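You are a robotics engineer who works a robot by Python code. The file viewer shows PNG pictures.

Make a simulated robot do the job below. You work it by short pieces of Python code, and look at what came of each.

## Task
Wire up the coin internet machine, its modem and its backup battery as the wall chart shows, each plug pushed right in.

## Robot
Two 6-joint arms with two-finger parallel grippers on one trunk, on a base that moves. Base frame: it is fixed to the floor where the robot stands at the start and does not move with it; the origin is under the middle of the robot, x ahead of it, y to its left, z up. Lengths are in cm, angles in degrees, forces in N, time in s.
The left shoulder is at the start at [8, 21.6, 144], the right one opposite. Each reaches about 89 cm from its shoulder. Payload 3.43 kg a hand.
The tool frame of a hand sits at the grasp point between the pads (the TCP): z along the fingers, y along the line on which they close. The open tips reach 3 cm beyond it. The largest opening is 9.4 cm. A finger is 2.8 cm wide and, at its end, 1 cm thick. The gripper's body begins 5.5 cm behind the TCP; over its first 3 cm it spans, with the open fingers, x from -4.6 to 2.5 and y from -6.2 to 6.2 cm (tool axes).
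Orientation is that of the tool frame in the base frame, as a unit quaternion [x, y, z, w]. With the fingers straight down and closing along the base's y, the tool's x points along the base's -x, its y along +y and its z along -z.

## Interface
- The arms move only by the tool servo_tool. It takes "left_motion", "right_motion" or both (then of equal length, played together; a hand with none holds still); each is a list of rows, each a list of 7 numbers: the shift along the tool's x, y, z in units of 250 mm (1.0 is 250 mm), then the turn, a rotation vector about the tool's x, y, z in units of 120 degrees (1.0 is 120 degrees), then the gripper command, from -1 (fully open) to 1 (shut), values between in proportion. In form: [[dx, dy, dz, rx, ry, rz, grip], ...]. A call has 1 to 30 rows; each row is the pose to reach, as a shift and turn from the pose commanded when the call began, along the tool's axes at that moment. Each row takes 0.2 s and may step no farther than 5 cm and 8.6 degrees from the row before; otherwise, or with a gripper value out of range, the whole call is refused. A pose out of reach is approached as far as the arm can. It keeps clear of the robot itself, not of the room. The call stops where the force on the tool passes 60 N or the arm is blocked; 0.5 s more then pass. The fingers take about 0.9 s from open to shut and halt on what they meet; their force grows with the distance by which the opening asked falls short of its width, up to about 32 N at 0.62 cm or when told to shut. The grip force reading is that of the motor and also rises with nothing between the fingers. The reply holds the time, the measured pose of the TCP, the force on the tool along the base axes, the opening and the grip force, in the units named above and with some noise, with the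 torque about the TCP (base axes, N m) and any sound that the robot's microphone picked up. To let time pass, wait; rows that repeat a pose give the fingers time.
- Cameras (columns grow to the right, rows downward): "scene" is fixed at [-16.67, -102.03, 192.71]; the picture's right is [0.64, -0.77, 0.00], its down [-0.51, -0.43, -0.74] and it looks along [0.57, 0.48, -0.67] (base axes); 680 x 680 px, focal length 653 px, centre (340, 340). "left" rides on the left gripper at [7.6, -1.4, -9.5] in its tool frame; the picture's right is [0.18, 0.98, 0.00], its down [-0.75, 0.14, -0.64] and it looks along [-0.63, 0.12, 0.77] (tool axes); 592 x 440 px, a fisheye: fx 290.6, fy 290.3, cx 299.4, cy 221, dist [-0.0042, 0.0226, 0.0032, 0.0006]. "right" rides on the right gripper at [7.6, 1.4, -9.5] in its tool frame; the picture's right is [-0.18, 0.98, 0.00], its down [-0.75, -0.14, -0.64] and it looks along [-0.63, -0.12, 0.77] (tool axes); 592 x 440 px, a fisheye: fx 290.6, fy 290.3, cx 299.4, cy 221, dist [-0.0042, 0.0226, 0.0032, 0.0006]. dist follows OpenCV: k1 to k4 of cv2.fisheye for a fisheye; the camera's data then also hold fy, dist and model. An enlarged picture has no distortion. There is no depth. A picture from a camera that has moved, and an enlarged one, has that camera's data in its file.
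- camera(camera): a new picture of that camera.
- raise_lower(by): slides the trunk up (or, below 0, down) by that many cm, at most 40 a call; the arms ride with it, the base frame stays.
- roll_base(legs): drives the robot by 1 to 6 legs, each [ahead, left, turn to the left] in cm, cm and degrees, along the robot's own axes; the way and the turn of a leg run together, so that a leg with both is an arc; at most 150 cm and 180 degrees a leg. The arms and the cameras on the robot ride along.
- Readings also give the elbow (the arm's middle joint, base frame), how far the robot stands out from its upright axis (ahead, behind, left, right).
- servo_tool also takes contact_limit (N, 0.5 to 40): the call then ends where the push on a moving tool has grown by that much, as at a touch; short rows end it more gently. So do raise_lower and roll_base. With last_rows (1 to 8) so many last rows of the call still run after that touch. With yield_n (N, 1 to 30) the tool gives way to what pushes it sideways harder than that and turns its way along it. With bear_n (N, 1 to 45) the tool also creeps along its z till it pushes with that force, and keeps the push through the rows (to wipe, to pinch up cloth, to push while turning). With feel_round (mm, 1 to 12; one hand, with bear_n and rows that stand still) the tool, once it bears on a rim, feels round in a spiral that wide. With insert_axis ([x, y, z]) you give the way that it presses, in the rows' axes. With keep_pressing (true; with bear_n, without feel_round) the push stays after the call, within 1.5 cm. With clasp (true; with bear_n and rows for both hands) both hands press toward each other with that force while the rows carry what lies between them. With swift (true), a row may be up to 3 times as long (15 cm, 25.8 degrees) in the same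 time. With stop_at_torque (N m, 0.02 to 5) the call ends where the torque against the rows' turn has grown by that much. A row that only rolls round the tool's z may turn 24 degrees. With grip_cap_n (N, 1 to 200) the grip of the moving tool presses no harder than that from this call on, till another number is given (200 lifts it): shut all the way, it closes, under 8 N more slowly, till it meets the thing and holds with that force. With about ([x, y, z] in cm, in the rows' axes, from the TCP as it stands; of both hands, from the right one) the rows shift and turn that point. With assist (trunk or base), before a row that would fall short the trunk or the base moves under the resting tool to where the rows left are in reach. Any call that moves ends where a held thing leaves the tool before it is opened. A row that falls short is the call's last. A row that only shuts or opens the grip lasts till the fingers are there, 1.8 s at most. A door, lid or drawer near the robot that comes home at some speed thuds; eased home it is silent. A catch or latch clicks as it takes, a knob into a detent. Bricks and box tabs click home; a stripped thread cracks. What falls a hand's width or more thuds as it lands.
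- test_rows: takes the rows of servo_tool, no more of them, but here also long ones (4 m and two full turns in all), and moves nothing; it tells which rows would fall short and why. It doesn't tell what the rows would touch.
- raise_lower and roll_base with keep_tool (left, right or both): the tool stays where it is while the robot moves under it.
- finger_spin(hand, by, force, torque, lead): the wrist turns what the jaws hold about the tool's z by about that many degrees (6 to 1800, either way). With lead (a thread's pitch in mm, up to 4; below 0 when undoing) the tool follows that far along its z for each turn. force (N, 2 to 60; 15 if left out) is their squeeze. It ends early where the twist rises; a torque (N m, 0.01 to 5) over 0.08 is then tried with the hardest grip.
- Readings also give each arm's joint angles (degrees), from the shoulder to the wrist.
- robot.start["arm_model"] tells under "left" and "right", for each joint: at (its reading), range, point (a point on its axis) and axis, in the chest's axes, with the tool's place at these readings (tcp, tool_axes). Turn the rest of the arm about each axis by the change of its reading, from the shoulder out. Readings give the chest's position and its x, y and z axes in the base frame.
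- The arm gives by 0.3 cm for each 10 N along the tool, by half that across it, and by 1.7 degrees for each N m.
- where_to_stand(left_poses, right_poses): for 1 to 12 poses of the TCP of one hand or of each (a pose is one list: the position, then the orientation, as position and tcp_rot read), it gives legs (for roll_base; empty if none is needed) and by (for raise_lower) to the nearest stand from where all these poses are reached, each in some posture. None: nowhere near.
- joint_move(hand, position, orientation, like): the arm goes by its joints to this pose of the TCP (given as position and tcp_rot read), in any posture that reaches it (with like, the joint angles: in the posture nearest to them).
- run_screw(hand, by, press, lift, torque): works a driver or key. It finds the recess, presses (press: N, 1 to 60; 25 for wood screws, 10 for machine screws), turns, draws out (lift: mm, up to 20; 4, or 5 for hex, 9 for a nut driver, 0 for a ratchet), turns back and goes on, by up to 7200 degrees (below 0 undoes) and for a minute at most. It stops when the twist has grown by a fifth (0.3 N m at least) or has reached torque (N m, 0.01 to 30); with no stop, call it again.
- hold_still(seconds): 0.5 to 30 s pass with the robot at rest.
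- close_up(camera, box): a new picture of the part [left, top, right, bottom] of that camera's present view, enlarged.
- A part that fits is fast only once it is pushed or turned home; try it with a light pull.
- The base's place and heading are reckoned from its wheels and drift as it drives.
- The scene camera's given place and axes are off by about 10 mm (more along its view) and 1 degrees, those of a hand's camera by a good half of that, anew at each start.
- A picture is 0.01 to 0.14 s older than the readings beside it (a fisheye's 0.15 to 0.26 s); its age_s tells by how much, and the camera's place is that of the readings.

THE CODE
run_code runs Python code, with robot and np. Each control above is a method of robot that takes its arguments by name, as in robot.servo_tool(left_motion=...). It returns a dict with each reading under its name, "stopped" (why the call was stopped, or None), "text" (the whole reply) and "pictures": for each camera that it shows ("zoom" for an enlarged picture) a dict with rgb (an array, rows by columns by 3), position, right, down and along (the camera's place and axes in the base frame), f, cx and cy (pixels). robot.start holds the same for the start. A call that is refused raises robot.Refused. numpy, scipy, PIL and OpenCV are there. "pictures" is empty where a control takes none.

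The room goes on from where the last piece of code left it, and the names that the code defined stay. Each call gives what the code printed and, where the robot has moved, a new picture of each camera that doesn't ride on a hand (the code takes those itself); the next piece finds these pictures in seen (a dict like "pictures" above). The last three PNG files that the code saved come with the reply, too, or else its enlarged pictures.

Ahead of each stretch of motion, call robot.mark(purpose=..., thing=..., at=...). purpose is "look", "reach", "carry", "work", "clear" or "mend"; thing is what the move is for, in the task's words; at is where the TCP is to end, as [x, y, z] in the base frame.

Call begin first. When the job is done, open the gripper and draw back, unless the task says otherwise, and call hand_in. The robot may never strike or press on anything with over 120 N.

Request:
begin()

```text
The code runs in /workdir/runs/start0.
t: 0.0
left_position: [53.09, 2.21, 100.11]
left_tcp_rot: [0.0, 1.0, 0.0, 0.0]
left_ft_force: [0.2, -0.8, 0.2]
left_wrist_torque: [-0.01, -0.05, 0.0]
left_finger_gap: 9.4
left_grasp_force: 0.0
left_joint angles: [-23.2, 24.0, 0.0, 87.2, 0.0, -111.2, 23.2]
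left_elbow: [24.52, 14.34, 112.47]
right_position: [32.93, -66.53, 99.9]
right_tcp_rot: [0.0, 1.0, 0.0, -0.001]
right_ft_force: [-0.2, -0.1, -0.3]
right_wrist_torque: [-0.01, 0.0, -0.02]
right_finger_gap: 9.37
right_grasp_force: 0.0
right_joint angles: [61.0, 27.7, 0.0, 81.2, 0.0, -108.9, -61.0]
right_elbow: [17.76, -38.92, 113.8]
trunk travel left (down, up): [-77.2, 6.8]
robot x, y, heading: [-0.28, -0.37, 0.0]
stands out: [58.1, 33.2, 30.7, 72.7]
chest position: [0.08, 0.04, 144.06]
chest axes: [[1.0, 0.0, -0.0002], [0.0, 1.0, 0.0001], [0.0002, -0.0001, 1.0]]
at 0 s; pictures: scene
```

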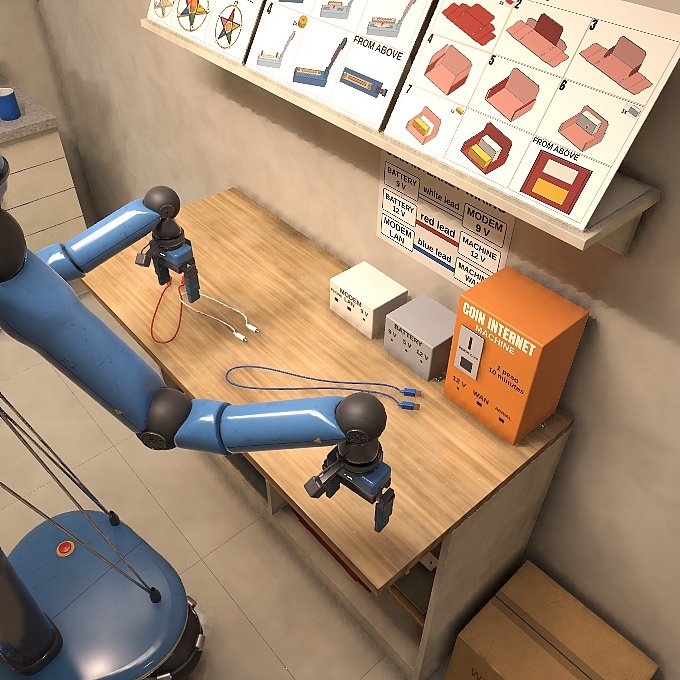

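```python
from PIL import Image
def save(p,name):
    Image.fromarray(np.asarray(p['rgb']).astype(np.uint8)).save(name)
r=robot.close_up(camera='scene',box=[360,140,530,310]); save(r['pictures']['zoom'],'a.png')
r=robot.close_up(camera='scene',box=[320,250,540,470]); save(r['pictures']['zoom'],'b.png')
r=robot.close_up(camera='scene',box=[120,210,300,390]); save(r['pictures']['zoom'],'c.png')
print(r['text']); print({k:v for k,v in r['pictures']['zoom'].items() if k!='rgb'})
print(robot.start.keys()); print(robot.start['arm_model'])
```

```text
3.78 times; it has an f, cx and cy of its own
{'position': array([ -16.67, -102.03,  192.71]), 'right': array([ 0.6418, -0.7669,  0.    ]), 'down': array([-0.5142, -0.4304, -0.7418]), 'along': array([ 0.5689,  0.4761, -0.6706]), 'f': 2465.6, 'cx': 831.1, 'cy': 491.1, 'age_s': 0.028}
dict_keys(['stopped', 'text', 't', 'left_position', 'left_tcp_rot', 'left_ft_force', 'left_wrist_torque', 'left_finger_gap', 'left_grasp_force', 'left_joint angles', 'left_elbow', 'right_position', 'right_tcp_rot', 'right_ft_force', 'right_wrist_torque', 'right_finger_gap', 'right_grasp_force', 'right_joint angles', 'right_elbow', 'trunk travel left (down, up)', 'robot x, y, heading', 'stands out', 'chest position', 'chest axes', 'pictures', 'arm_model'])
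{'left': {'at': [-23.18, 24.02, 0.0, 87.21, 0.0, -111.23, 23.17], 'range': [[-107.0, 107.0], [-66.0, 124.0], [0.0, 0.0], [2.0, 147.0], [-164.0, 164.0], [-115.0, 115.0], [-172.0, 172.0]], 'point': [[7.97, 21.59, 10.21], [7.97, 21.58, 0.02], [12.04, 19.84, -9.91], [24.65, 14.44, -31.58], [34.59, 10.19, -31.34], [53.09, 2.27, -23.52], [53.09, 2.27, -30.52]], 'axis': [[-0.0002, 0.0001, 1.0], [-0.3936, -0.9193, 0.0001], [0.0, 0.0, 0.0], [-0.3936, -0.9193, 0.0001], [-0.8568, 0.3668, -0.3623], [-0.3935, -0.9193, 0.0], [-0.0002, 0.0001, 1.0]], 'slides': [False, False, False, False, False, False, False], 'tcp': [53.09, 2.27, -44.02], 'tool_axes': [[-1.0, 0.0, -0.0002], [0.0, 1.0, -0.0001], [0.0002, -0.0001, -1.0]]}, 'right': {'at': [61.05, 27.74, 0.0, 81.17, 0.0, -108.92, -61.04], 'range': [[-107.0, 107.0], [-66.0, 124.0], [0.0, 0.0], [2.0, 147.0], [-164.0, 164.0], [-115.0, 115.0], [-172.0, 172.0]], 'point': [[7.97, -21.54, 10.21], [7.97, -21.54, 0.03], [10.42, -25.97, -9.6], [17.73, -39.18, -30.32], [22.96, -48.64, -30.53], [32.85, -66.51, -23.52], [32.85, -66.51, -30.52]], 'axis': [[0.0002, -0.0001, -1.0], [-0.875, -0.4841, -0.0001], [0.0, 0.0, 0.0], [-0.875, -0.4841, -0.0001], [0.4579, -0.8277, 0.3244], [-0.875, -0.4841, -0.0001], [0.0002, -0.0002, -1.0]], 'slides': [False, False, False, False, False, False, False], 'tcp': [32.85, -66.51, -44.02], 'tool_axes': [[-1.0, 0.0001, -0.0002], [0.0001, 1.0, -0.0002], [0.0002, -0.0002, -1.0]]}}
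at 0 s; pictures: a.png, b.png, c.png
```

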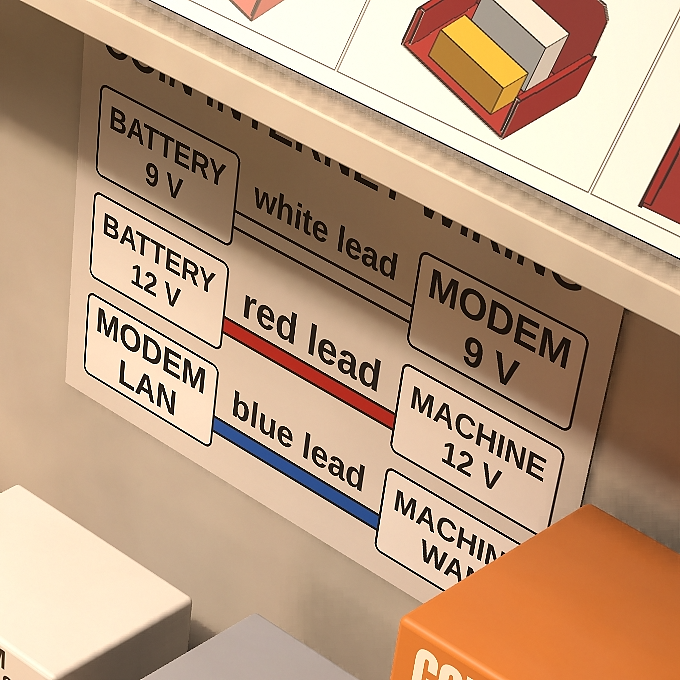

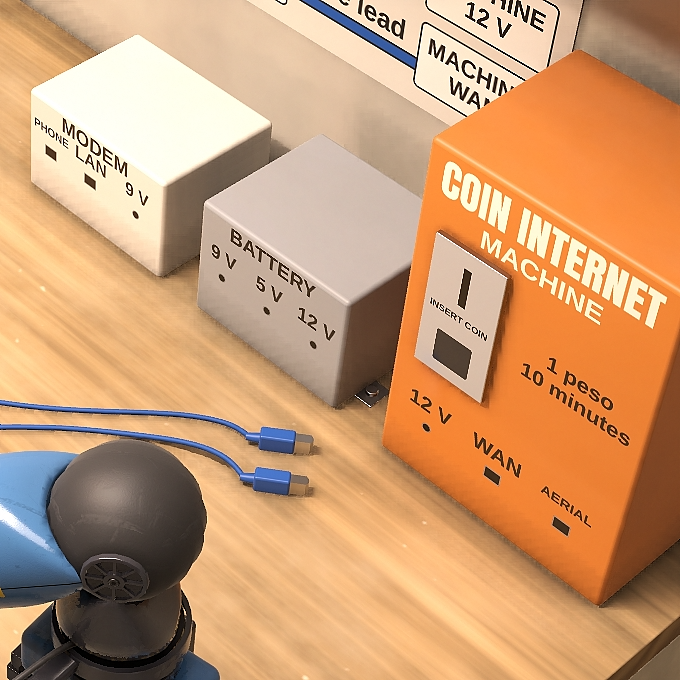

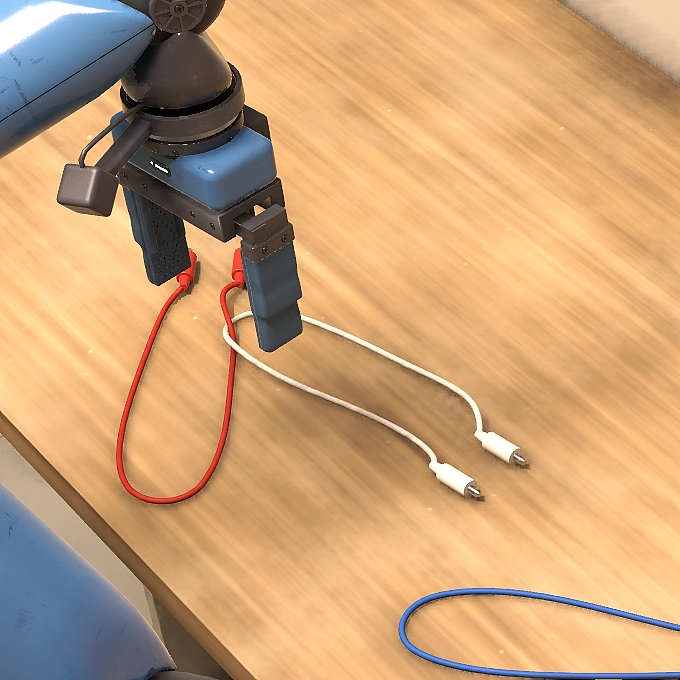

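```python
PL0=robot.camera(camera='left')['pictures']['left']; save(PL0,'a.png')
PR0=robot.camera(camera='right')['pictures']['right']; save(PR0,'b.png')
S0=robot.start['pictures']['scene']
print({k:v for k,v in PL0.items() if k!='rgb'})
print({k:v for k,v in PR0.items() if k!='rgb'})
r=robot.close_up(camera='scene',box=[375,370,435,430]); save(r['pictures']['zoom'],'c.png')
```

```text
{'position': array([ 45.53,   0.75, 109.41]), 'right': array([-1.821e-01,  9.833e-01, -4.000e-04]), 'down': array([0.7541, 0.1398, 0.6417]), 'along': array([ 0.6311,  0.1165, -0.7669]), 'f': 290.6, 'cx': 299.4, 'cy': 221.0, 'fy': 290.3, 'dist': array([-0.0042,  0.0226,  0.0032,  0.0006]), 'model': 'fisheye', 'age_s': 0.161}
{'position': array([ 25.31, -64.96, 109.46]), 'right': array([0.1846, 0.9828, 0.0011]), 'down': array([ 0.7537, -0.1423,  0.6416]), 'along': array([ 0.6307, -0.1177, -0.7671]), 'f': 290.6, 'cx': 299.4, 'cy': 221.0, 'fy': 290.3, 'dist': array([-0.0042,  0.0226,  0.0032,  0.0006]), 'model': 'fisheye', 'age_s': 0.206}
at 0 s; pictures: a.png, b.png, c.png
```

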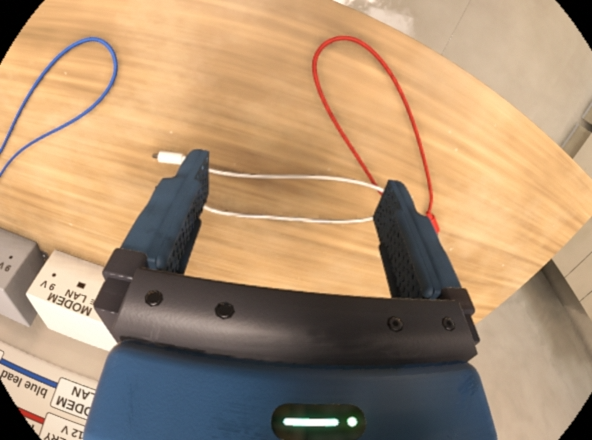

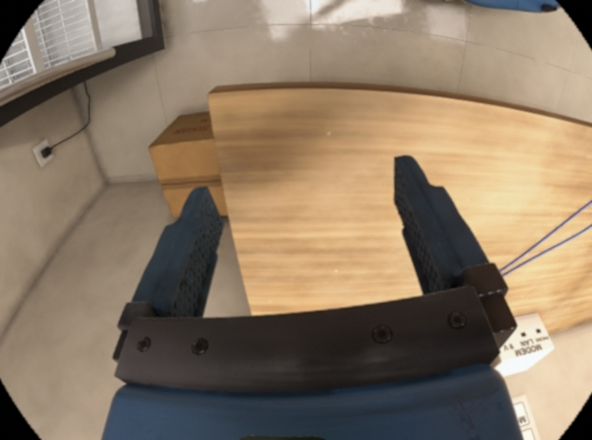

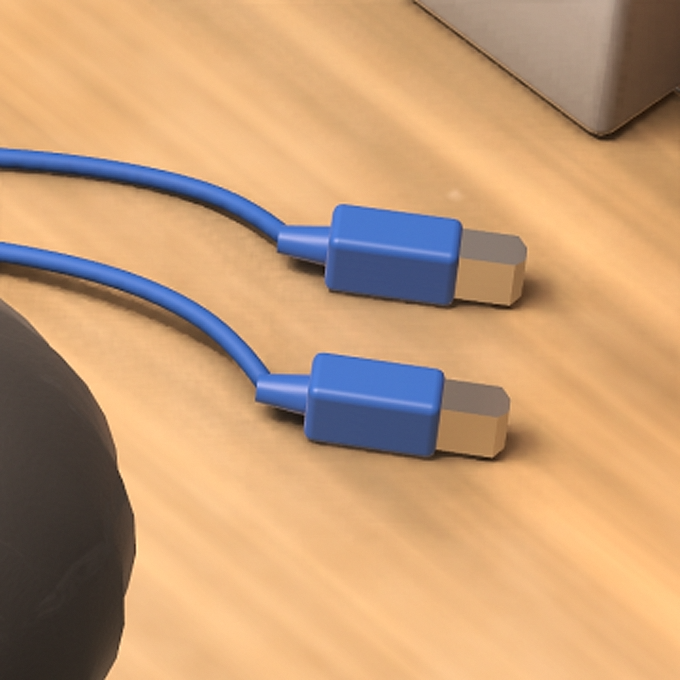

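```python
import cv2
from scipy.spatial.transform import Rotation as Rot
def ray(p,u,v):
    if p.get('model')=='fisheye':
        K=np.array([[p['f'],0,p['cx']],[0,p['fy'],p['cy']],[0,0,1.]])
        x,y=cv2.fisheye.undistortPoints(np.array([[[u,v]]],float),K,np.array(p['dist'],float))[0,0]
    else:
        x=(u-p['cx'])/p['f']; y=(v-p['cy'])/p.get('fy',p['f'])
    d=x*np.array(p['right'])+y*np.array(p['down'])+np.array(p['along'])
    return np.array(p['position'],float), d/np.linalg.norm(d)
def proj(p,X):
    d=np.array(X,float)-p['position']; c=np.array([d@p['right'],d@p['down'],d@p['along']])
    if p.get('model')=='fisheye':
        r=np.hypot(c[0],c[1]); th=np.arctan2(r,c[2]); k=p['dist']
        td=th*(1+k[0]*th**2+k[1]*th**4+k[2]*th**6+k[3]*th**8)
        return np.array([p['cx']+p['f']*td*c[0]/r,p['cy']+p['fy']*td*c[1]/r])
    return np.array([p['cx']+p['f']*c[0]/c[2],p['cy']+p.get('fy',p['f'])*c[1]/c[2]])
def onz(p,u,v,z):
    o,d=ray(p,u,v); return o+d*(z-o[2])/d[2]
def tri(*obs):
    A=np.zeros((3,3));b=np.zeros(3);R=[]
    for p,u,v in obs:
        o,d=ray(p,u,v);M=np.eye(3)-np.outer(d,d);A+=M;b+=M@o;R.append((o,M))
    X=np.linalg.solve(A,b)
    return X.round(2),[round(float(np.linalg.norm(M@(X-o))),2) for o,M in R]
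def zoom(cam,box,name=None):
    p=robot.close_up(camera=cam,box=[int(round(b)) for b in box])['pictures']['zoom']
    if name: save(p,name)
    return p
Z1=zoom('left',[0,220,130,350],'a.png')
Z2=zoom('right',[480,290,580,390],'b.png')
Z3=zoom('scene',[325,265,435,375],'c.png')
for z in (Z1,Z2,Z3): print({k:v for k,v in z.items() if k!='rgb'},z['rgb'].shape)
```

```text
{'position': array([ 45.53,   0.75, 109.41]), 'right': array([-1.821e-01,  9.833e-01, -4.000e-04]), 'down': array([0.7541, 0.1398, 0.6417]), 'along': array([ 0.6311,  0.1165, -0.7669]), 'f': 545.1, 'cx': 950.5, 'cy': 92.2, 'age_s': 0.161} (592, 592, 3)
{'position': array([ 25.31, -64.96, 109.46]), 'right': array([0.1846, 0.9828, 0.0011]), 'down': array([ 0.7537, -0.1423,  0.6416]), 'along': array([ 0.6307, -0.1177, -0.7671]), 'f': 647.0, 'cx': -472.5, 'cy': -115.4, 'age_s': 0.206} (592, 592, 3)
{'position': array([ -16.67, -102.03,  192.71]), 'right': array([ 0.6418, -0.7669,  0.    ]), 'down': array([-0.5142, -0.4304, -0.7418]), 'along': array([ 0.5689,  0.4761, -0.6706]), 'f': 4034.7, 'cx': 92.7, 'cy': 463.6, 'age_s': 0.028} (680, 680, 3)
at 0 s; pictures: a.png, b.png, c.png
```

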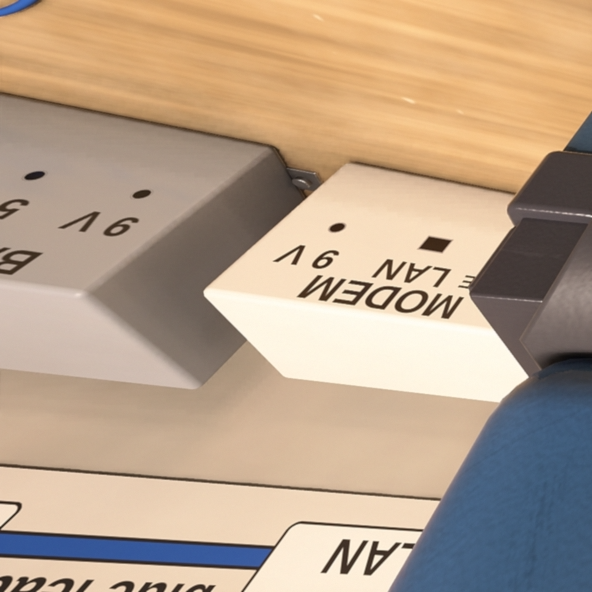

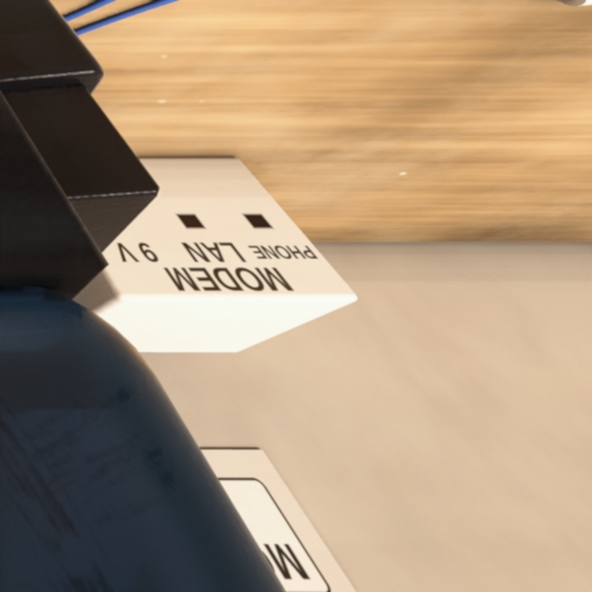

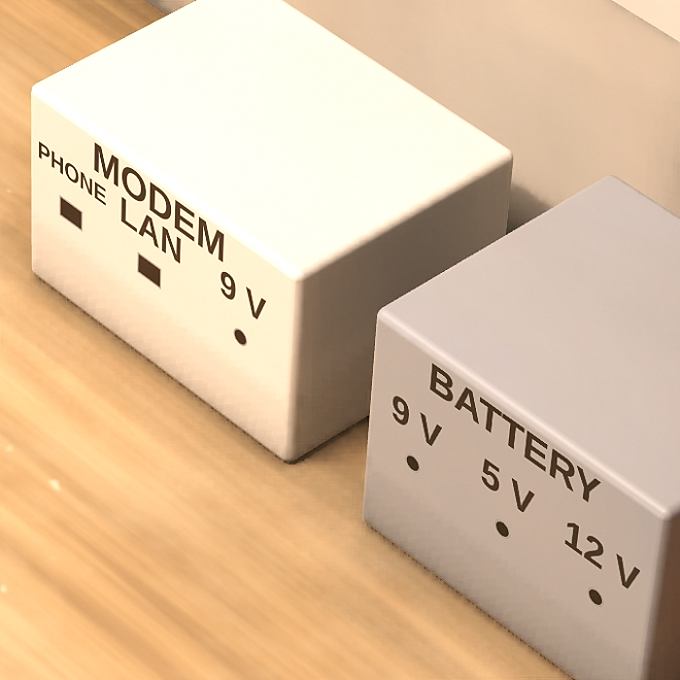

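```python
print('LAN',tri((Z1,435,244),(Z2,190,221),(Z3,149,271)), tri((Z1,435,244),(Z2,190,221)),tri((Z1,435,244),(Z3,149,271)))
print('PHONE',tri((Z2,258,221),(Z3,71,213)))
print('M9',tri((Z1,337,227),(Z3,240,338)))
print('B9',tri((Z1,141,194),(Z3,412,463)))
print('B5',tri((Z1,35,175),(Z3,502,529)))
print('modem bottom right',tri((Z1,353,163),(Z3,291,462)))
print('modem top right',tri((Z1,205,292),(Z3,298,279)))
print('modem bottom left',tri((Z2,236,157),(Z3,33,273)))
print('modem top left',tri((Z2,357,297),(Z3,32,88)))
print('bat bottom left',tri((Z1,277,148),(Z3,364,523)))
print('bat top left',tri((Z1,88,293),(Z3,379,311)))
Z4=zoom('left',[140,120,230,210],'a.png')
Z5=zoom('scene',[220,305,270,355],'b.png')
Z6=zoom('left',[350,160,460,270],'c.png')
```

```text
LAN (array([ 80.66, -25.61,  89.75]), [0.66, 1.81, 1.96]) (array([ 81.73, -26.85,  88.89]), [0.42, 0.42]) (array([ 79.21, -24.51,  90.65]), [0.69, 0.69])
PHONE (array([ 83.42, -19.41,  88.92]), [1.79, 1.79])
M9 (array([ 78.56, -29.62,  90.47]), [0.62, 0.62])
B9 (array([ 77.31, -38.89,  90.29]), [0.52, 0.52])
B5 (array([ 76.67, -43.52,  90.17]), [0.49, 0.49])
modem bottom right (array([ 78.53, -32.35,  85.74]), [0.5, 0.5])
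modem top right (array([ 78.55, -32.33,  94.88]), [0.61, 0.61])
modem bottom left (array([ 84.22, -16.64,  83.81]), [1.82, 1.82])
modem top left (array([ 84.05, -16.86,  93.81]), [1.8, 1.8])
bat bottom left (array([ 77.89, -36.49,  85.56]), [0.36, 0.36])
bat top left (array([ 78.13, -36.41,  95.68]), [0.68, 0.68])
at 0 s; pictures: a.png, b.png, c.png
```

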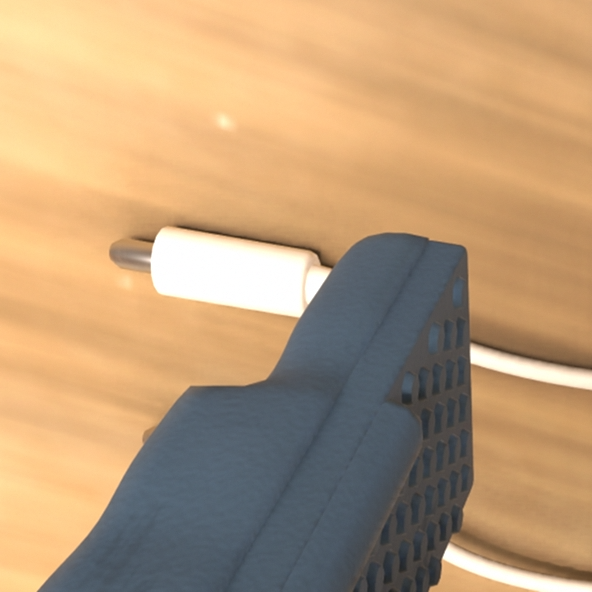

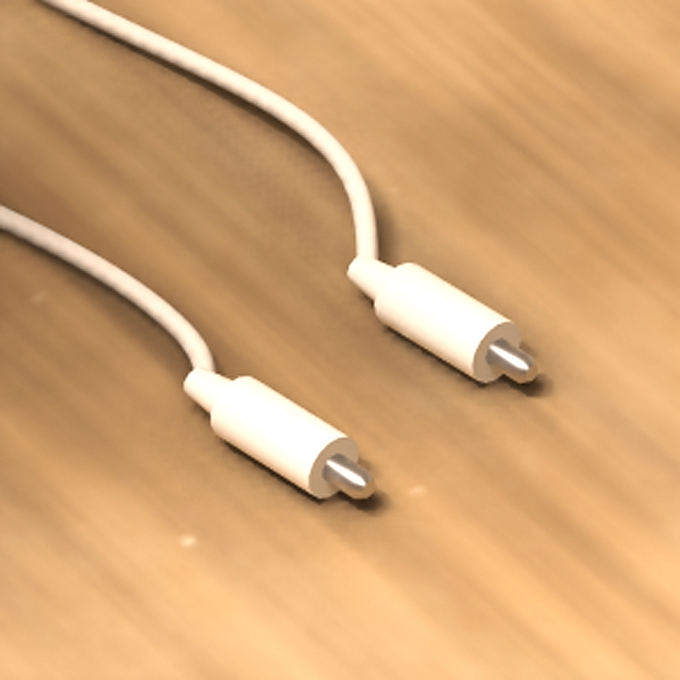

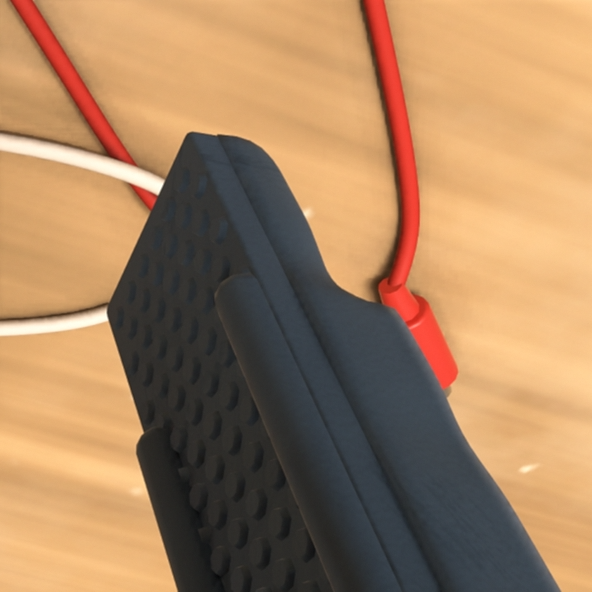

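```python
Z7=zoom('scene',[120,210,220,310],'a.png')
Z8=zoom('scene',[295,425,405,535],'b.png')
Z9=zoom('scene',[425,335,540,450],'c.png')
st=robot.start
for h,Z in (('left',Z7),('right',Z8)):
    P=np.array(st[h+'_position']);R=Rot.from_quat(st[h+'_tcp_rot']).as_matrix()
    for pt in ([1.4,-4.7,3],[-1.4,-4.7,3],[1.4,-5.7,3],[-1.4,-5.7,3],[1.4,4.7,3],[-1.4,4.7,3],[1.4,5.7,3]):
        print(h,pt,proj(Z,P+R@pt).round(0))
```

```text
left [1.4, -4.7, 3] [538. 675.]
left [-1.4, -4.7, 3] [600. 635.]
left [1.4, -5.7, 3] [558. 687.]
left [-1.4, -5.7, 3] [620. 647.]
left [1.4, 4.7, 3] [359. 565.]
left [-1.4, 4.7, 3] [422. 528.]
left [1.4, 5.7, 3] [341. 554.]
right [1.4, -4.7, 3] [556. 728.]
right [-1.4, -4.7, 3] [619. 656.]
right [1.4, -5.7, 3] [586. 750.]
right [-1.4, -5.7, 3] [649. 677.]
right [1.4, 4.7, 3] [282. 530.]
right [-1.4, 4.7, 3] [346. 463.]
right [1.4, 5.7, 3] [254. 510.]
at 0 s; pictures: a.png, b.png, c.png
```

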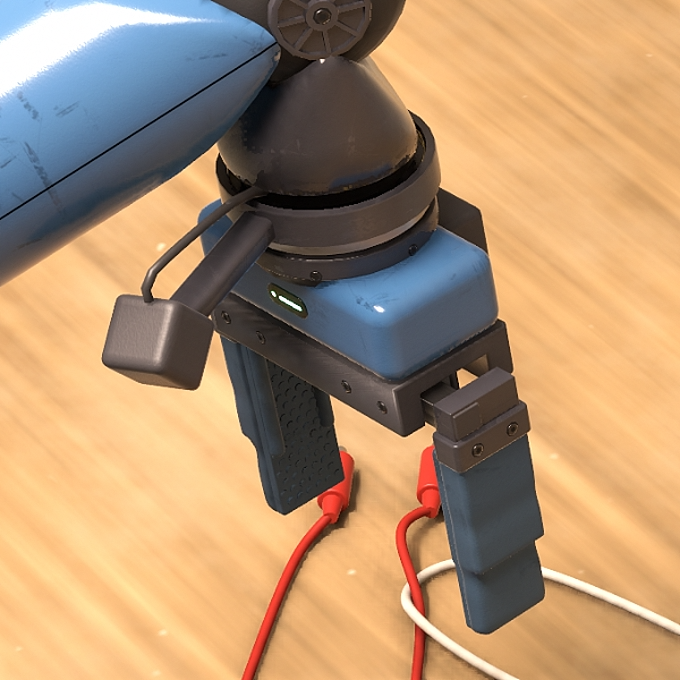

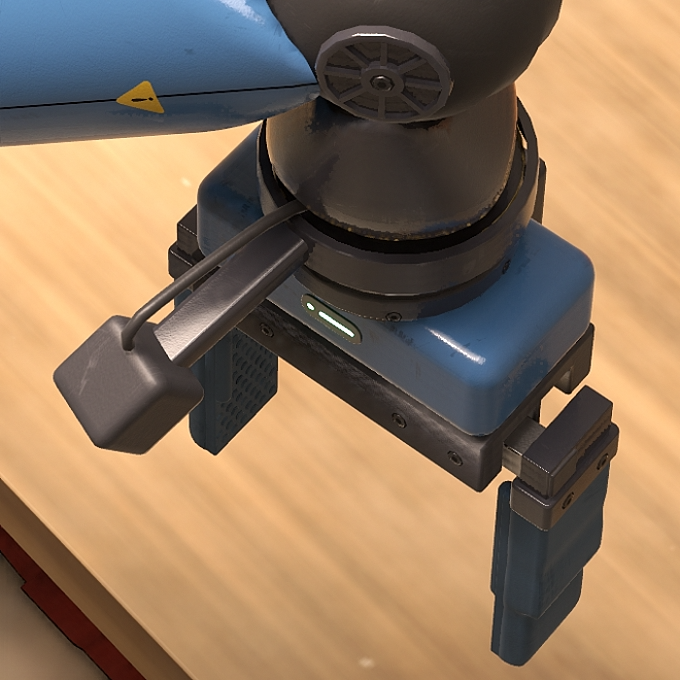

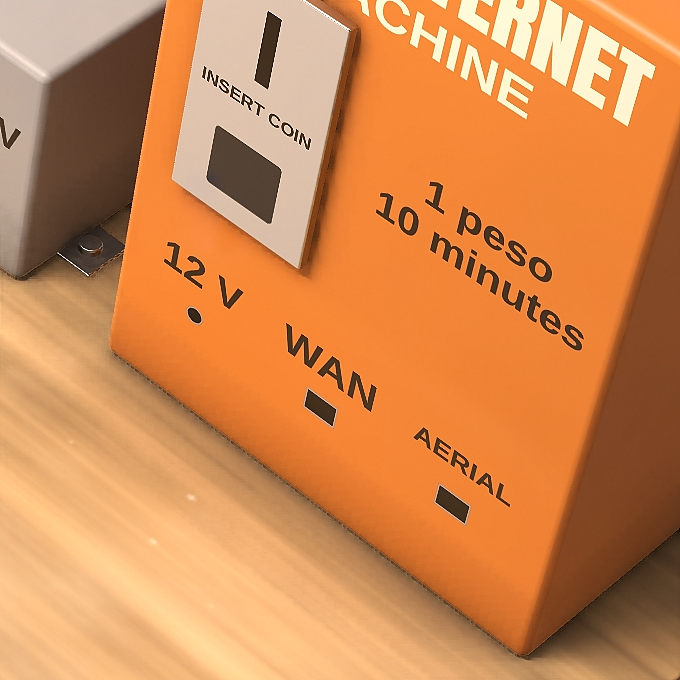

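```python
Z10=zoom('right',[150,160,250,260],'a.png')
Z11=zoom('right',[360,140,460,240],'b.png')
Z12=zoom('right',[180,60,350,230])
Z13=zoom('scene',[300,490,420,610])
Image.fromarray(np.hstack([Z12['rgb'],cv2.resize(Z13['rgb'],(592,592))])).save('c.png')
def toolpt(st,h,pt):
    return np.array(st[h+'_position'])+Rot.from_quat(st[h+'_tcp_rot']).as_matrix()@np.array(pt,float)
for h,Z in (('left',Z4),('left',Z6),('right',Z10),('right',Z11)):
    print(h,[proj(Z,toolpt(st,h,pt)).round(0) for pt in ([1.4,-4.7,3],[-1.4,-4.7,3],[1.4,4.7,3],[-1.4,4.7,3])])
r=robot.camera(camera='right'); print(r.keys()); print(r['text'])
```

```text
left [array([459., 200.]), array([467., 466.]), array([1482.,  374.]), array([1375.,  602.])]
left [array([-669.,  -49.]), array([-662.,  185.]), array([231., 104.]), array([137., 304.])]
right [array([326., 104.]), array([431., 325.]), array([1315.,  -67.]), array([1310.,  191.])]
right [array([-790.,  226.]), array([-690.,  436.]), array([150.,  63.]), array([146., 308.])]
dict_keys(['stopped', 'text', 'taken', 'pictures'])
taken
at 0 s; pictures: a.png, b.png, c.png
```

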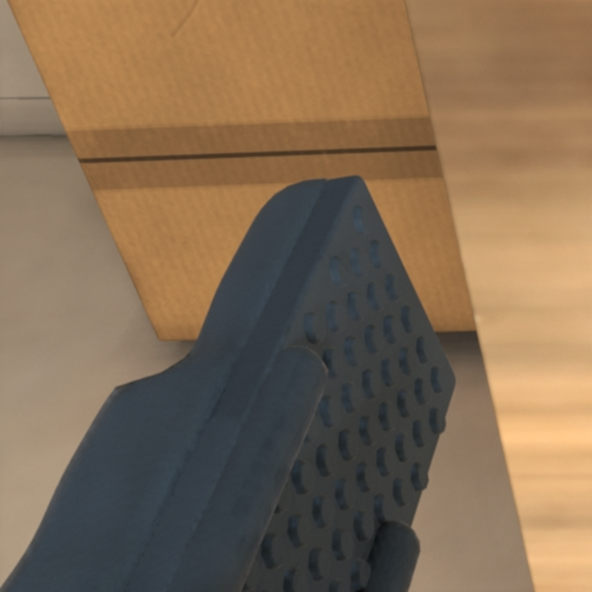

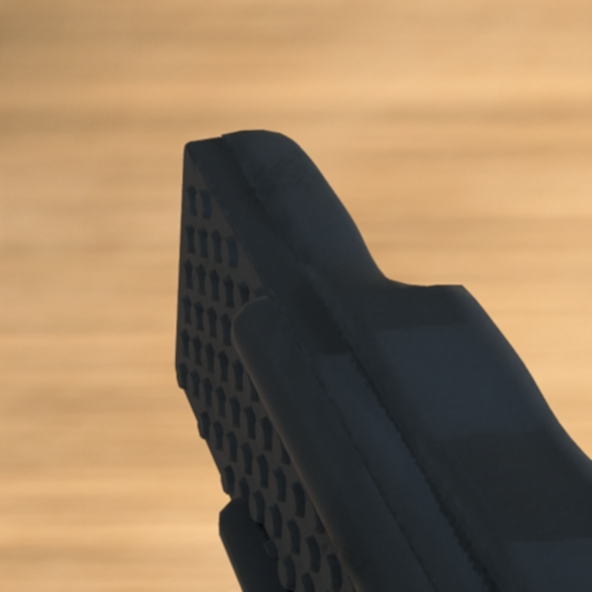

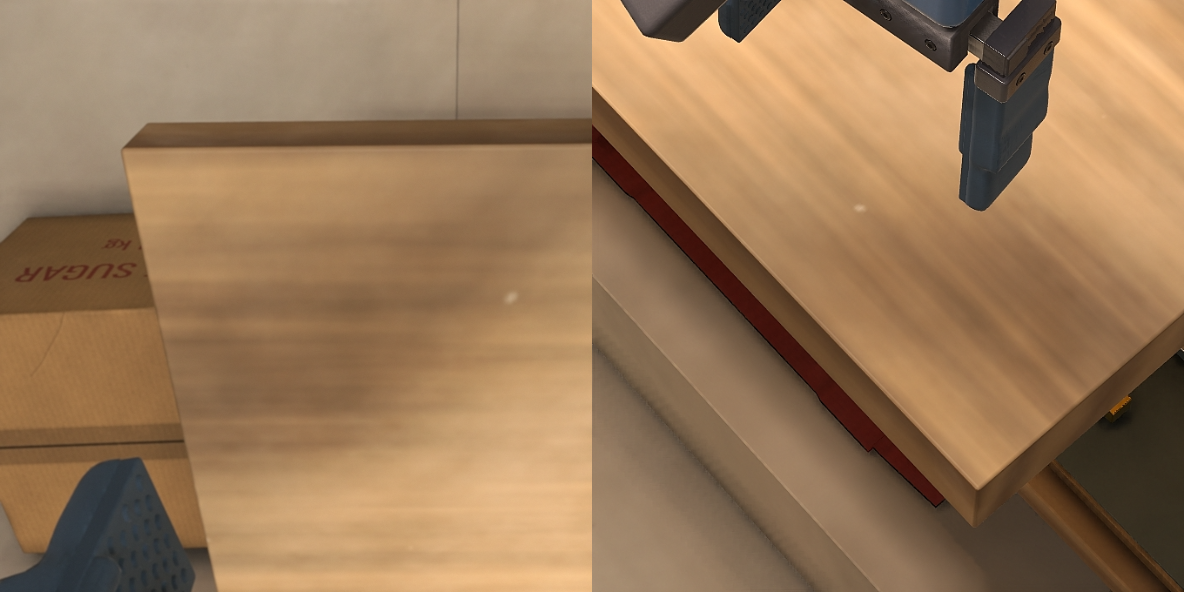

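```python
from scipy.optimize import least_squares
def zoom(cam,box,name=None):
    p=robot.close_up(camera=cam,box=[int(round(b)) for b in box])['pictures']['zoom']; p['cam']=cam
    if name: save(p,name)
    return p
for z in (Z1,Z4,Z6,PL0): z['cam']='left'
for z in (Z2,Z10,Z11,Z12,PR0): z['cam']='right'
for z in (Z3,Z5,Z7,Z8,Z9,Z13,S0): z['cam']='scene'
CAL={c:np.zeros(6) for c in ('scene','left','right')}
def fix(p,cal=None):
    e=(cal or CAL)[p['cam']]
    M=np.array([p['right'],p['down'],p['along']]).T
    q=dict(p); q['position']=np.array(p['position'])+M@e[3:]
    M2=M@Rot.from_rotvec(np.radians(e[:3])).as_matrix()
    q['right'],q['down'],q['along']=M2.T
    return q
k=680/592
OBS={'LAN':[(Z1,435,244),(Z2,190,221),(Z3,149,271)],
'PHONE':[(Z2,258,221),(Z3,71,213)],
'M9':[(Z1,337,227),(Z3,240,338)],
'B9':[(Z1,141,194),(Z3,412,463)],
'B5':[(Z1,35,175),(Z3,502,529)],
'mTR':[(Z1,206,292),(Z3,298,279)],
'mTL':[(Z2,357,297),(Z3,32,88)],
'bTL':[(Z1,88,293),(Z3,379,311)],
'T_corner':[(Z12,123,150),(Z13,(977-592)*k,488*k)],
'cornerlow':[(Z12,147,124),(Z13,(975-592)*k,526*k)],
'T_s1':[(Z12,511,297),(Z13,(860-592)*k,208*k)],
'T_s2':[(Z4,224,122),(Z5,188,541)],
'T_s3':[(Z4,124,283),(Z5,417,491)],
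'T_s4':[(Z1,408,101),(Z3,54,485)],
'wtip':[(Z4,110,252),(Z5,371,489)],
}
TOBS=[('left',Z7,(1,1),283,514),('left',Z7,(-1,1),344,477),('left',Z7,(1,-1),466,627),
('right',Z8,(1,1),215,455),('right',Z8,(-1,1),277,390),('right',Z8,(1,-1),491,650),
('left',Z4,(1,-1),467,246),('left',Z4,(-1,-1),473,487),('left',Z6,(1,1),189,132),('left',Z6,(-1,1),107,312),
('right',Z10,(1,-1),360,176),('right',Z10,(-1,-1),456,381),('right',Z11,(1,1),185,143),('right',Z11,(-1,1),176,372)]
PTS={}
def BA(verbose=True):
    global TZ
    names=list(OBS)
    x0=np.concatenate([CAL['scene'],CAL['left'],CAL['right'],[85,1.3,3.0,4.7]]+[PTS.get(n,None) if n in PTS else tri(*[(fix(p),u,v) for p,u,v in OBS[n]])[0] for n in names])
    def res(x,show=False):
        cal={'scene':x[:6],'left':x[6:12],'right':x[12:18]}; tz,a,L,g=x[18:22]
        r=list(x[:3]/0.7)+list(x[3:6]/np.array([.7,.7,1.5]))+list(x[6:9]/.5)+list(x[9:12]/.45)+list(x[12:15]/.5)+list(x[15:18]/.45)
        r+=[(a-1.33)/.1,(L-3)/.1,(g-4.7)/.05]
        if TZ0: r.append((tz-TZ0)/0.05)
        def e(p,X,u,v,s0):
            q=fix(p,cal);o,d=ray(q,u,v);w=X-o;dist=np.linalg.norm(w);w=w-d*(w@d)
            return w/np.hypot(s0,dist*0.0006),np.linalg.norm(w)
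        for i,n in enumerate(names):
            X=x[22+3*i:25+3*i];es=[]
            for p,u,v in OBS[n]:
                w,m=e(p,X,u,v,0.03 if p['cam']=='scene' else 0.1); r+=list(w);es.append(round(m,2))
            if n.startswith('T_'): r.append((X[2]-tz)/0.04)
            if show: print(n,X.round(2),es)
        for h,p,(sx,sy),u,v in TOBS:
            X=toolpt(st,h,[sx*a,sy*g,L]) if p['cam']=='scene' else cam2tool(p)[0]+cam2tool(p)[1]@[sx*a,sy*g,L]
            w,m=e(p,X,u,v,0.1 if p['cam']=='scene' else 0.04); r+=list(w)
            if show: print(round(m,2),end=' ')
        return np.array(r)
    s=least_squares(res,x0,loss='soft_l1',f_scale=2);x=s.x
    CAL.update({'scene':x[:6],'left':x[6:12],'right':x[12:18]});TZ=x[18]
    for i,n in enumerate(names): PTS[n]=x[22+3*i:25+3*i]
    if verbose: res(x,True); print('\n',{c:v.round(2) for c,v in CAL.items()},x[18:22].round(2))
def mount(h):
    s=1 if h=='left' else -1
    c=np.array([7.6,-1.4*s,-9.5]); a=np.array([-0.6309,0.1171*s,0.767]);a/=np.linalg.norm(a)
    r=np.cross([0,0,1],a); r/=np.linalg.norm(r); r*=np.sign(r[1]); d=np.cross(a,r)
    return c,np.array([r,d,a]).T
MNT={h:mount(h) for h in ('left','right')}
def cam2tool(p):
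    c,Mt=MNT[p['cam']]; M=np.array([p['right'],p['down'],p['along']]).T
    R=M@Mt.T; return np.array(p['position'])-R@c,R
print(MNT); print(cam2tool(PL0),cam2tool(PR0))
TZ0=None
BA()
```

```text
{'left': (array([ 7.6, -1.4, -9.5]), array([[ 0.18249104, -0.75410651, -0.63088857],
       [ 0.98320752,  0.1399681 ,  0.11709788],
       [-0.        , -0.6416637 ,  0.76698611]])), 'right': (array([ 7.6,  1.4, -9.5]), array([[-0.18249104, -0.75410651, -0.63088857],
       [ 0.98320752, -0.1399681 , -0.11709788],
       [-0.        , -0.6416637 ,  0.76698611]]))}
(array([53.13258593,  2.14270631, 99.91105248]), array([[-1.00005712e+00,  4.08324625e-04,  1.66336000e-04],
       [ 5.20835478e-04,  9.99997393e-01, -3.50703788e-04],
       [-1.54694448e-04, -3.78119210e-04, -9.99957246e-01]])) (array([ 32.90778147, -66.366984  ,  99.95862764]), array([[-9.99959346e-01,  2.15252055e-03,  1.16207037e-04],
       [ 2.21274260e-03,  9.99996227e-01,  1.03447971e-03],
       [-8.08498136e-05,  1.10378086e-03, -1.00004648e+00]]))
LAN [ 81.02 -26.81  88.72] [np.float64(0.03), np.float64(0.02), np.float64(0.04)]
PHONE [ 81.96 -21.98  88.68] [np.float64(0.01), np.float64(0.01)]
M9 [ 80.09 -32.11  88.71] [np.float64(0.01), np.float64(0.01)]
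B9 [ 78.44 -41.63  88.76] [np.float64(0.0), np.float64(0.0)]
B5 [ 77.63 -46.35  88.73] [np.float64(0.0), np.float64(0.0)]
mTR [ 79.91 -34.9   93.44] [np.float64(0.07), np.float64(0.06)]
mTL [ 82.6  -19.45  93.47] [np.float64(0.01), np.float64(0.01)]
bTL [ 79.29 -39.1   94.39] [np.float64(0.04), np.float64(0.03)]
T_corner [ 29.38 -74.29  83.9 ] [np.float64(0.05), np.float64(0.03)]
cornerlow [ 29.42 -74.33  80.94] [np.float64(0.02), np.float64(0.01)]
T_s1 [ 35.46 -64.27  83.9 ] [np.float64(0.04), np.float64(0.03)]
T_s2 [57.11 -9.97 83.91] [np.float64(0.03), np.float64(0.04)]
T_s3 [ 60.65 -12.21  83.91] [np.float64(0.03), np.float64(0.04)]
T_s4 [ 72.94 -28.48  83.9 ] [np.float64(0.03), np.float64(0.04)]
wtip [ 59.67 -12.06  84.58] [np.float64(0.02), np.float64(0.02)]
0.0 0.03 0.17 0.1 0.11 0.02 0.01 0.01 0.01 0.01 0.02 0.0 0.01 0.0 
 {'scene': array([-0.56,  0.74,  0.51,  0.6 ,  0.6 , -0.78]), 'left': array([-0.08,  0.19,  0.19,  0.05, -0.26, -0.67]), 'right': array([ 0.09, -0.04, -0.33, -0.14, -0.65, -0.15])} [83.9   1.35  3.    4.73]
at 0 s; pictures: none, as the robot has not moved
```

```python
np.set_printoptions(precision=2,suppress=True)
def projN(p,X):
    d=np.asarray(X,float)-p['position']; c=np.stack([d@p['right'],d@p['down'],d@p['along']],-1)
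    if p.get('model')=='fisheye':
        r=np.hypot(c[...,0],c[...,1])+1e-9; th=np.arctan2(r,c[...,2]); k=p['dist']
        td=th*(1+k[0]*th**2+k[1]*th**4+k[2]*th**6+k[3]*th**8)
        return np.stack([p['cx']+p['f']*td*c[...,0]/r,p['cy']+p['fy']*td*c[...,1]/r],-1)
    return np.stack([p['cx']+p['f']*c[...,0]/c[...,2],p['cy']+p.get('fy',p['f'])*c[...,1]/c[...,2]],-1)
def ortho(p,z,x0,x1,y0,y1,s,name=None,step=10):
    q=fix(p);xs=x1-np.arange(int((x1-x0)*s))/s;ys=y1-np.arange(int((y1-y0)*s))/s
    X,Y=np.meshgrid(xs,ys,indexing='ij');uv=projN(q,np.stack([X,Y,X*0+z],-1)).astype(np.float32)
    im=cv2.remap(np.asarray(p['rgb']).astype(np.uint8),uv[...,0],uv[...,1],cv2.INTER_LINEAR);o=im.copy()
    for x in np.arange(np.ceil(x0/step)*step,x1,step):
        v=int((x1-x)*s);cv2.line(o,(0,v),(im.shape[1],v),(0,0,0),1);cv2.putText(im,'%g'%x,(2,v-2),0,.4,(0,0,0));cv2.putText(o,'%g'%x,(2,v-2),0,.4,(0,0,0))
    for y in np.arange(np.ceil(y0/step)*step,y1,step):
        u=int((y1-y)*s);cv2.line(o,(u,0),(u,im.shape[0]),(0,0,0),1);cv2.putText(im,'%g'%y,(u+2,12),0,.4,(0,0,0));cv2.putText(o,'%g'%y,(u+2,12),0,.4,(0,0,0))
    im=cv2.addWeighted(im,.75,o,.25,0)
    if name: Image.fromarray(im).save(name)
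    return im
ZA=zoom('scene',[80,120,600,640])
ortho(ZA,TZ+.2,20,105,-85,50,8,'a.png')
for n,(p,u,v) in {'mach BL':(Z9,110,352),'mach BR':(Z9,525,657),'bat BL':(Z3,364,523),'bat BR':(Z9,21,279),'mod BL':(Z3,33,273),'mod BR':(Z3,291,462),'table far R':(S0,573,420),'table far L':(S0,233,188)}.items():
    print(n,onz(fix(p),u,v,TZ))
print('modem top back R',onz(fix(Z3),513,152,93.45))
Z14=zoom('scene',[375,370,435,430]); ortho(Z14,TZ+.7,62,76,-60,-46,50,'b.png',1)
ortho(PL0,TZ+.7,35,80,-30,25,14,'c.png',5);
```

```text
mach BL [ 75.51 -58.49  83.9 ]
mach BR [ 72.36 -77.77  83.9 ]
bat BL [ 78.89 -39.33  83.9 ]
bat BR [ 76.59 -53.73  83.9 ]
mod BL [ 82.42 -19.55  83.9 ]
mod BR [ 79.9  -34.99  83.9 ]
table far R [ 86.9  -84.36  83.9 ]
table far L [109.9   44.85  83.9 ]
modem top back R [ 91.47 -36.87  93.45]
at 0 s; pictures: a.png, b.png, c.png
```

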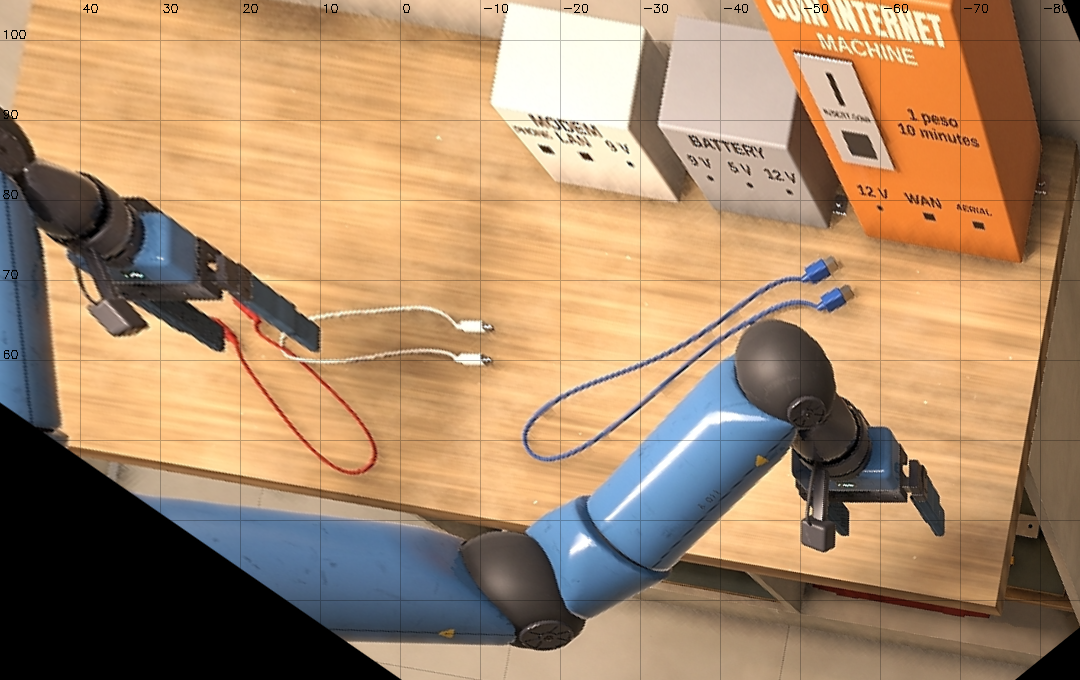

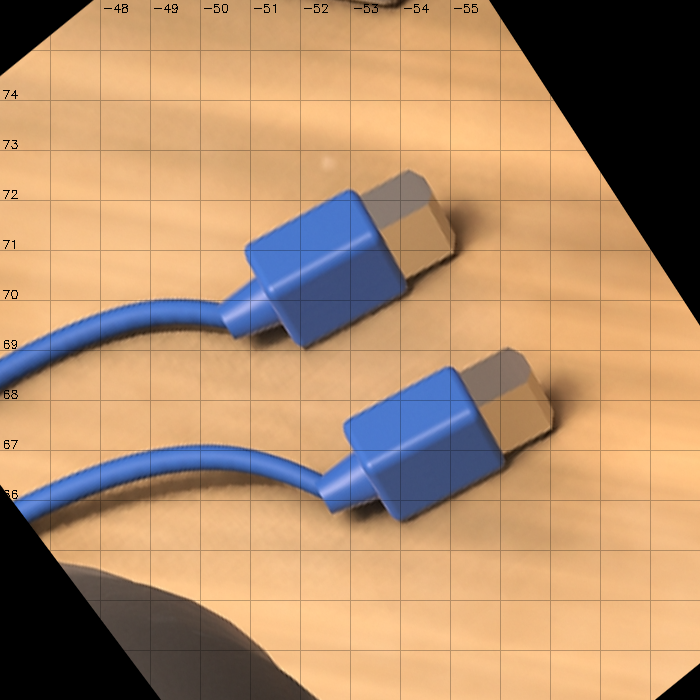

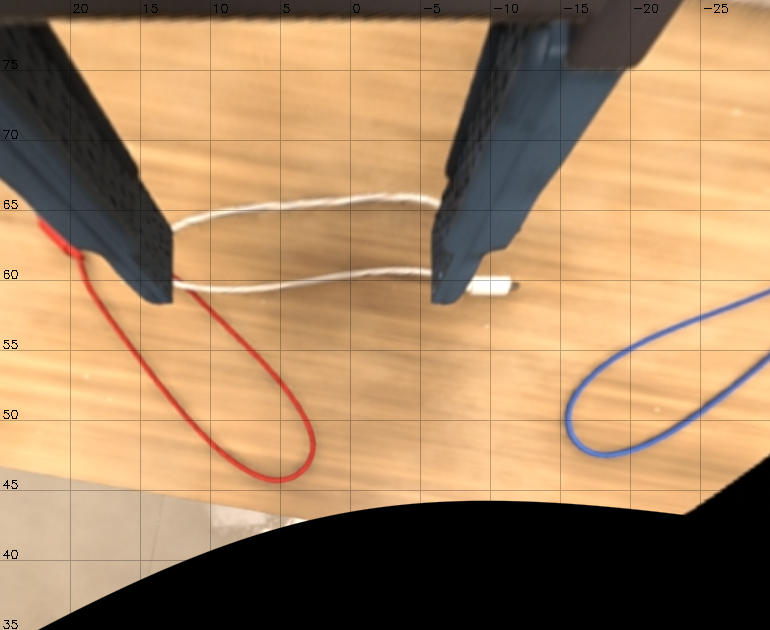

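```python
YAW=-10.0
U=np.array([np.cos(np.radians(YAW)),np.sin(np.radians(YAW)),0]);V=np.array([-U[1],U[0],0]);W=np.array([0,0,1.])
for n in ('LAN','PHONE','M9','B9','B5'): print(n,round(PTS[n]@U,2),round(PTS[n]@V,2),PTS[n][2].round(2))
def onu(p,u,v,u0):
    o,d=ray(fix(p),u,v); return o+d*(u0-o@U)/(d@U)
UF=84.48
for n,(p,u,v) in {'B12':(Z3,595,597),'K12':(Z9,194,316),'WAN':(Z9,320,408),'AER':(Z9,452,504),'plate':(Z9,303,271)}.items():
    X=onu(p,u,v,UF);print(n,X,round(X@V,2))
def face(p,u0,v0,v1,z0,z1,s,step=1):
    q=fix(p);zs=z1-np.arange(int((z1-z0)*s))/s;vs=v1-np.arange(int((v1-v0)*s))/s
    Zg,Vg=np.meshgrid(zs,vs,indexing='ij');uv=projN(q,u0*U+Vg[...,None]*V+Zg[...,None]*W).astype(np.float32)
    im=cv2.remap(np.asarray(p['rgb']).astype(np.uint8),uv[...,0],uv[...,1],cv2.INTER_LINEAR);o=im.copy()
    for x in np.arange(np.ceil(z0/step)*step,z1,step):
        v=int((z1-x)*s);cv2.line(o,(0,v),(im.shape[1],v),(0,0,0),1)
        for I in (im,o):cv2.putText(I,'%g'%x,(2,v-2),0,.4,(0,0,0))
    for y in np.arange(np.ceil(v0/step)*step,v1,step):
        u=int((v1-y)*s);cv2.line(o,(u,0),(u,im.shape[0]),(0,0,0),1)
        for I in (im,o):cv2.putText(I,'%g'%y,(u+2,12),0,.4,(0,0,0))
    return cv2.addWeighted(im,.75,o,.25,0)
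Image.fromarray(np.vstack([face(Z3,UF,-21,-5,86,92,60),face(Z9,UF,-63,-47,86,92,60)])).save('a.png')
zoom('scene',[0,440,240,680],'b.png');zoom('scene',[345,290,415,360],'c.png');
```

```text
LAN 84.45 -12.34 88.72
PHONE 84.53 -7.42 88.68
M9 84.45 -17.71 88.71
B9 84.47 -27.38 88.76
B5 84.5 -32.17 88.73
B12 [ 76.77 -51.09  88.76] -36.98
K12 [ 74.87 -61.91  88.75] -47.97
WAN [ 73.83 -67.82  88.77] -53.97
AER [ 72.79 -73.71  88.8 ] -59.95
plate [ 74.15 -66.    94.42] -52.12
at 0 s; pictures: a.png, b.png, c.png
```

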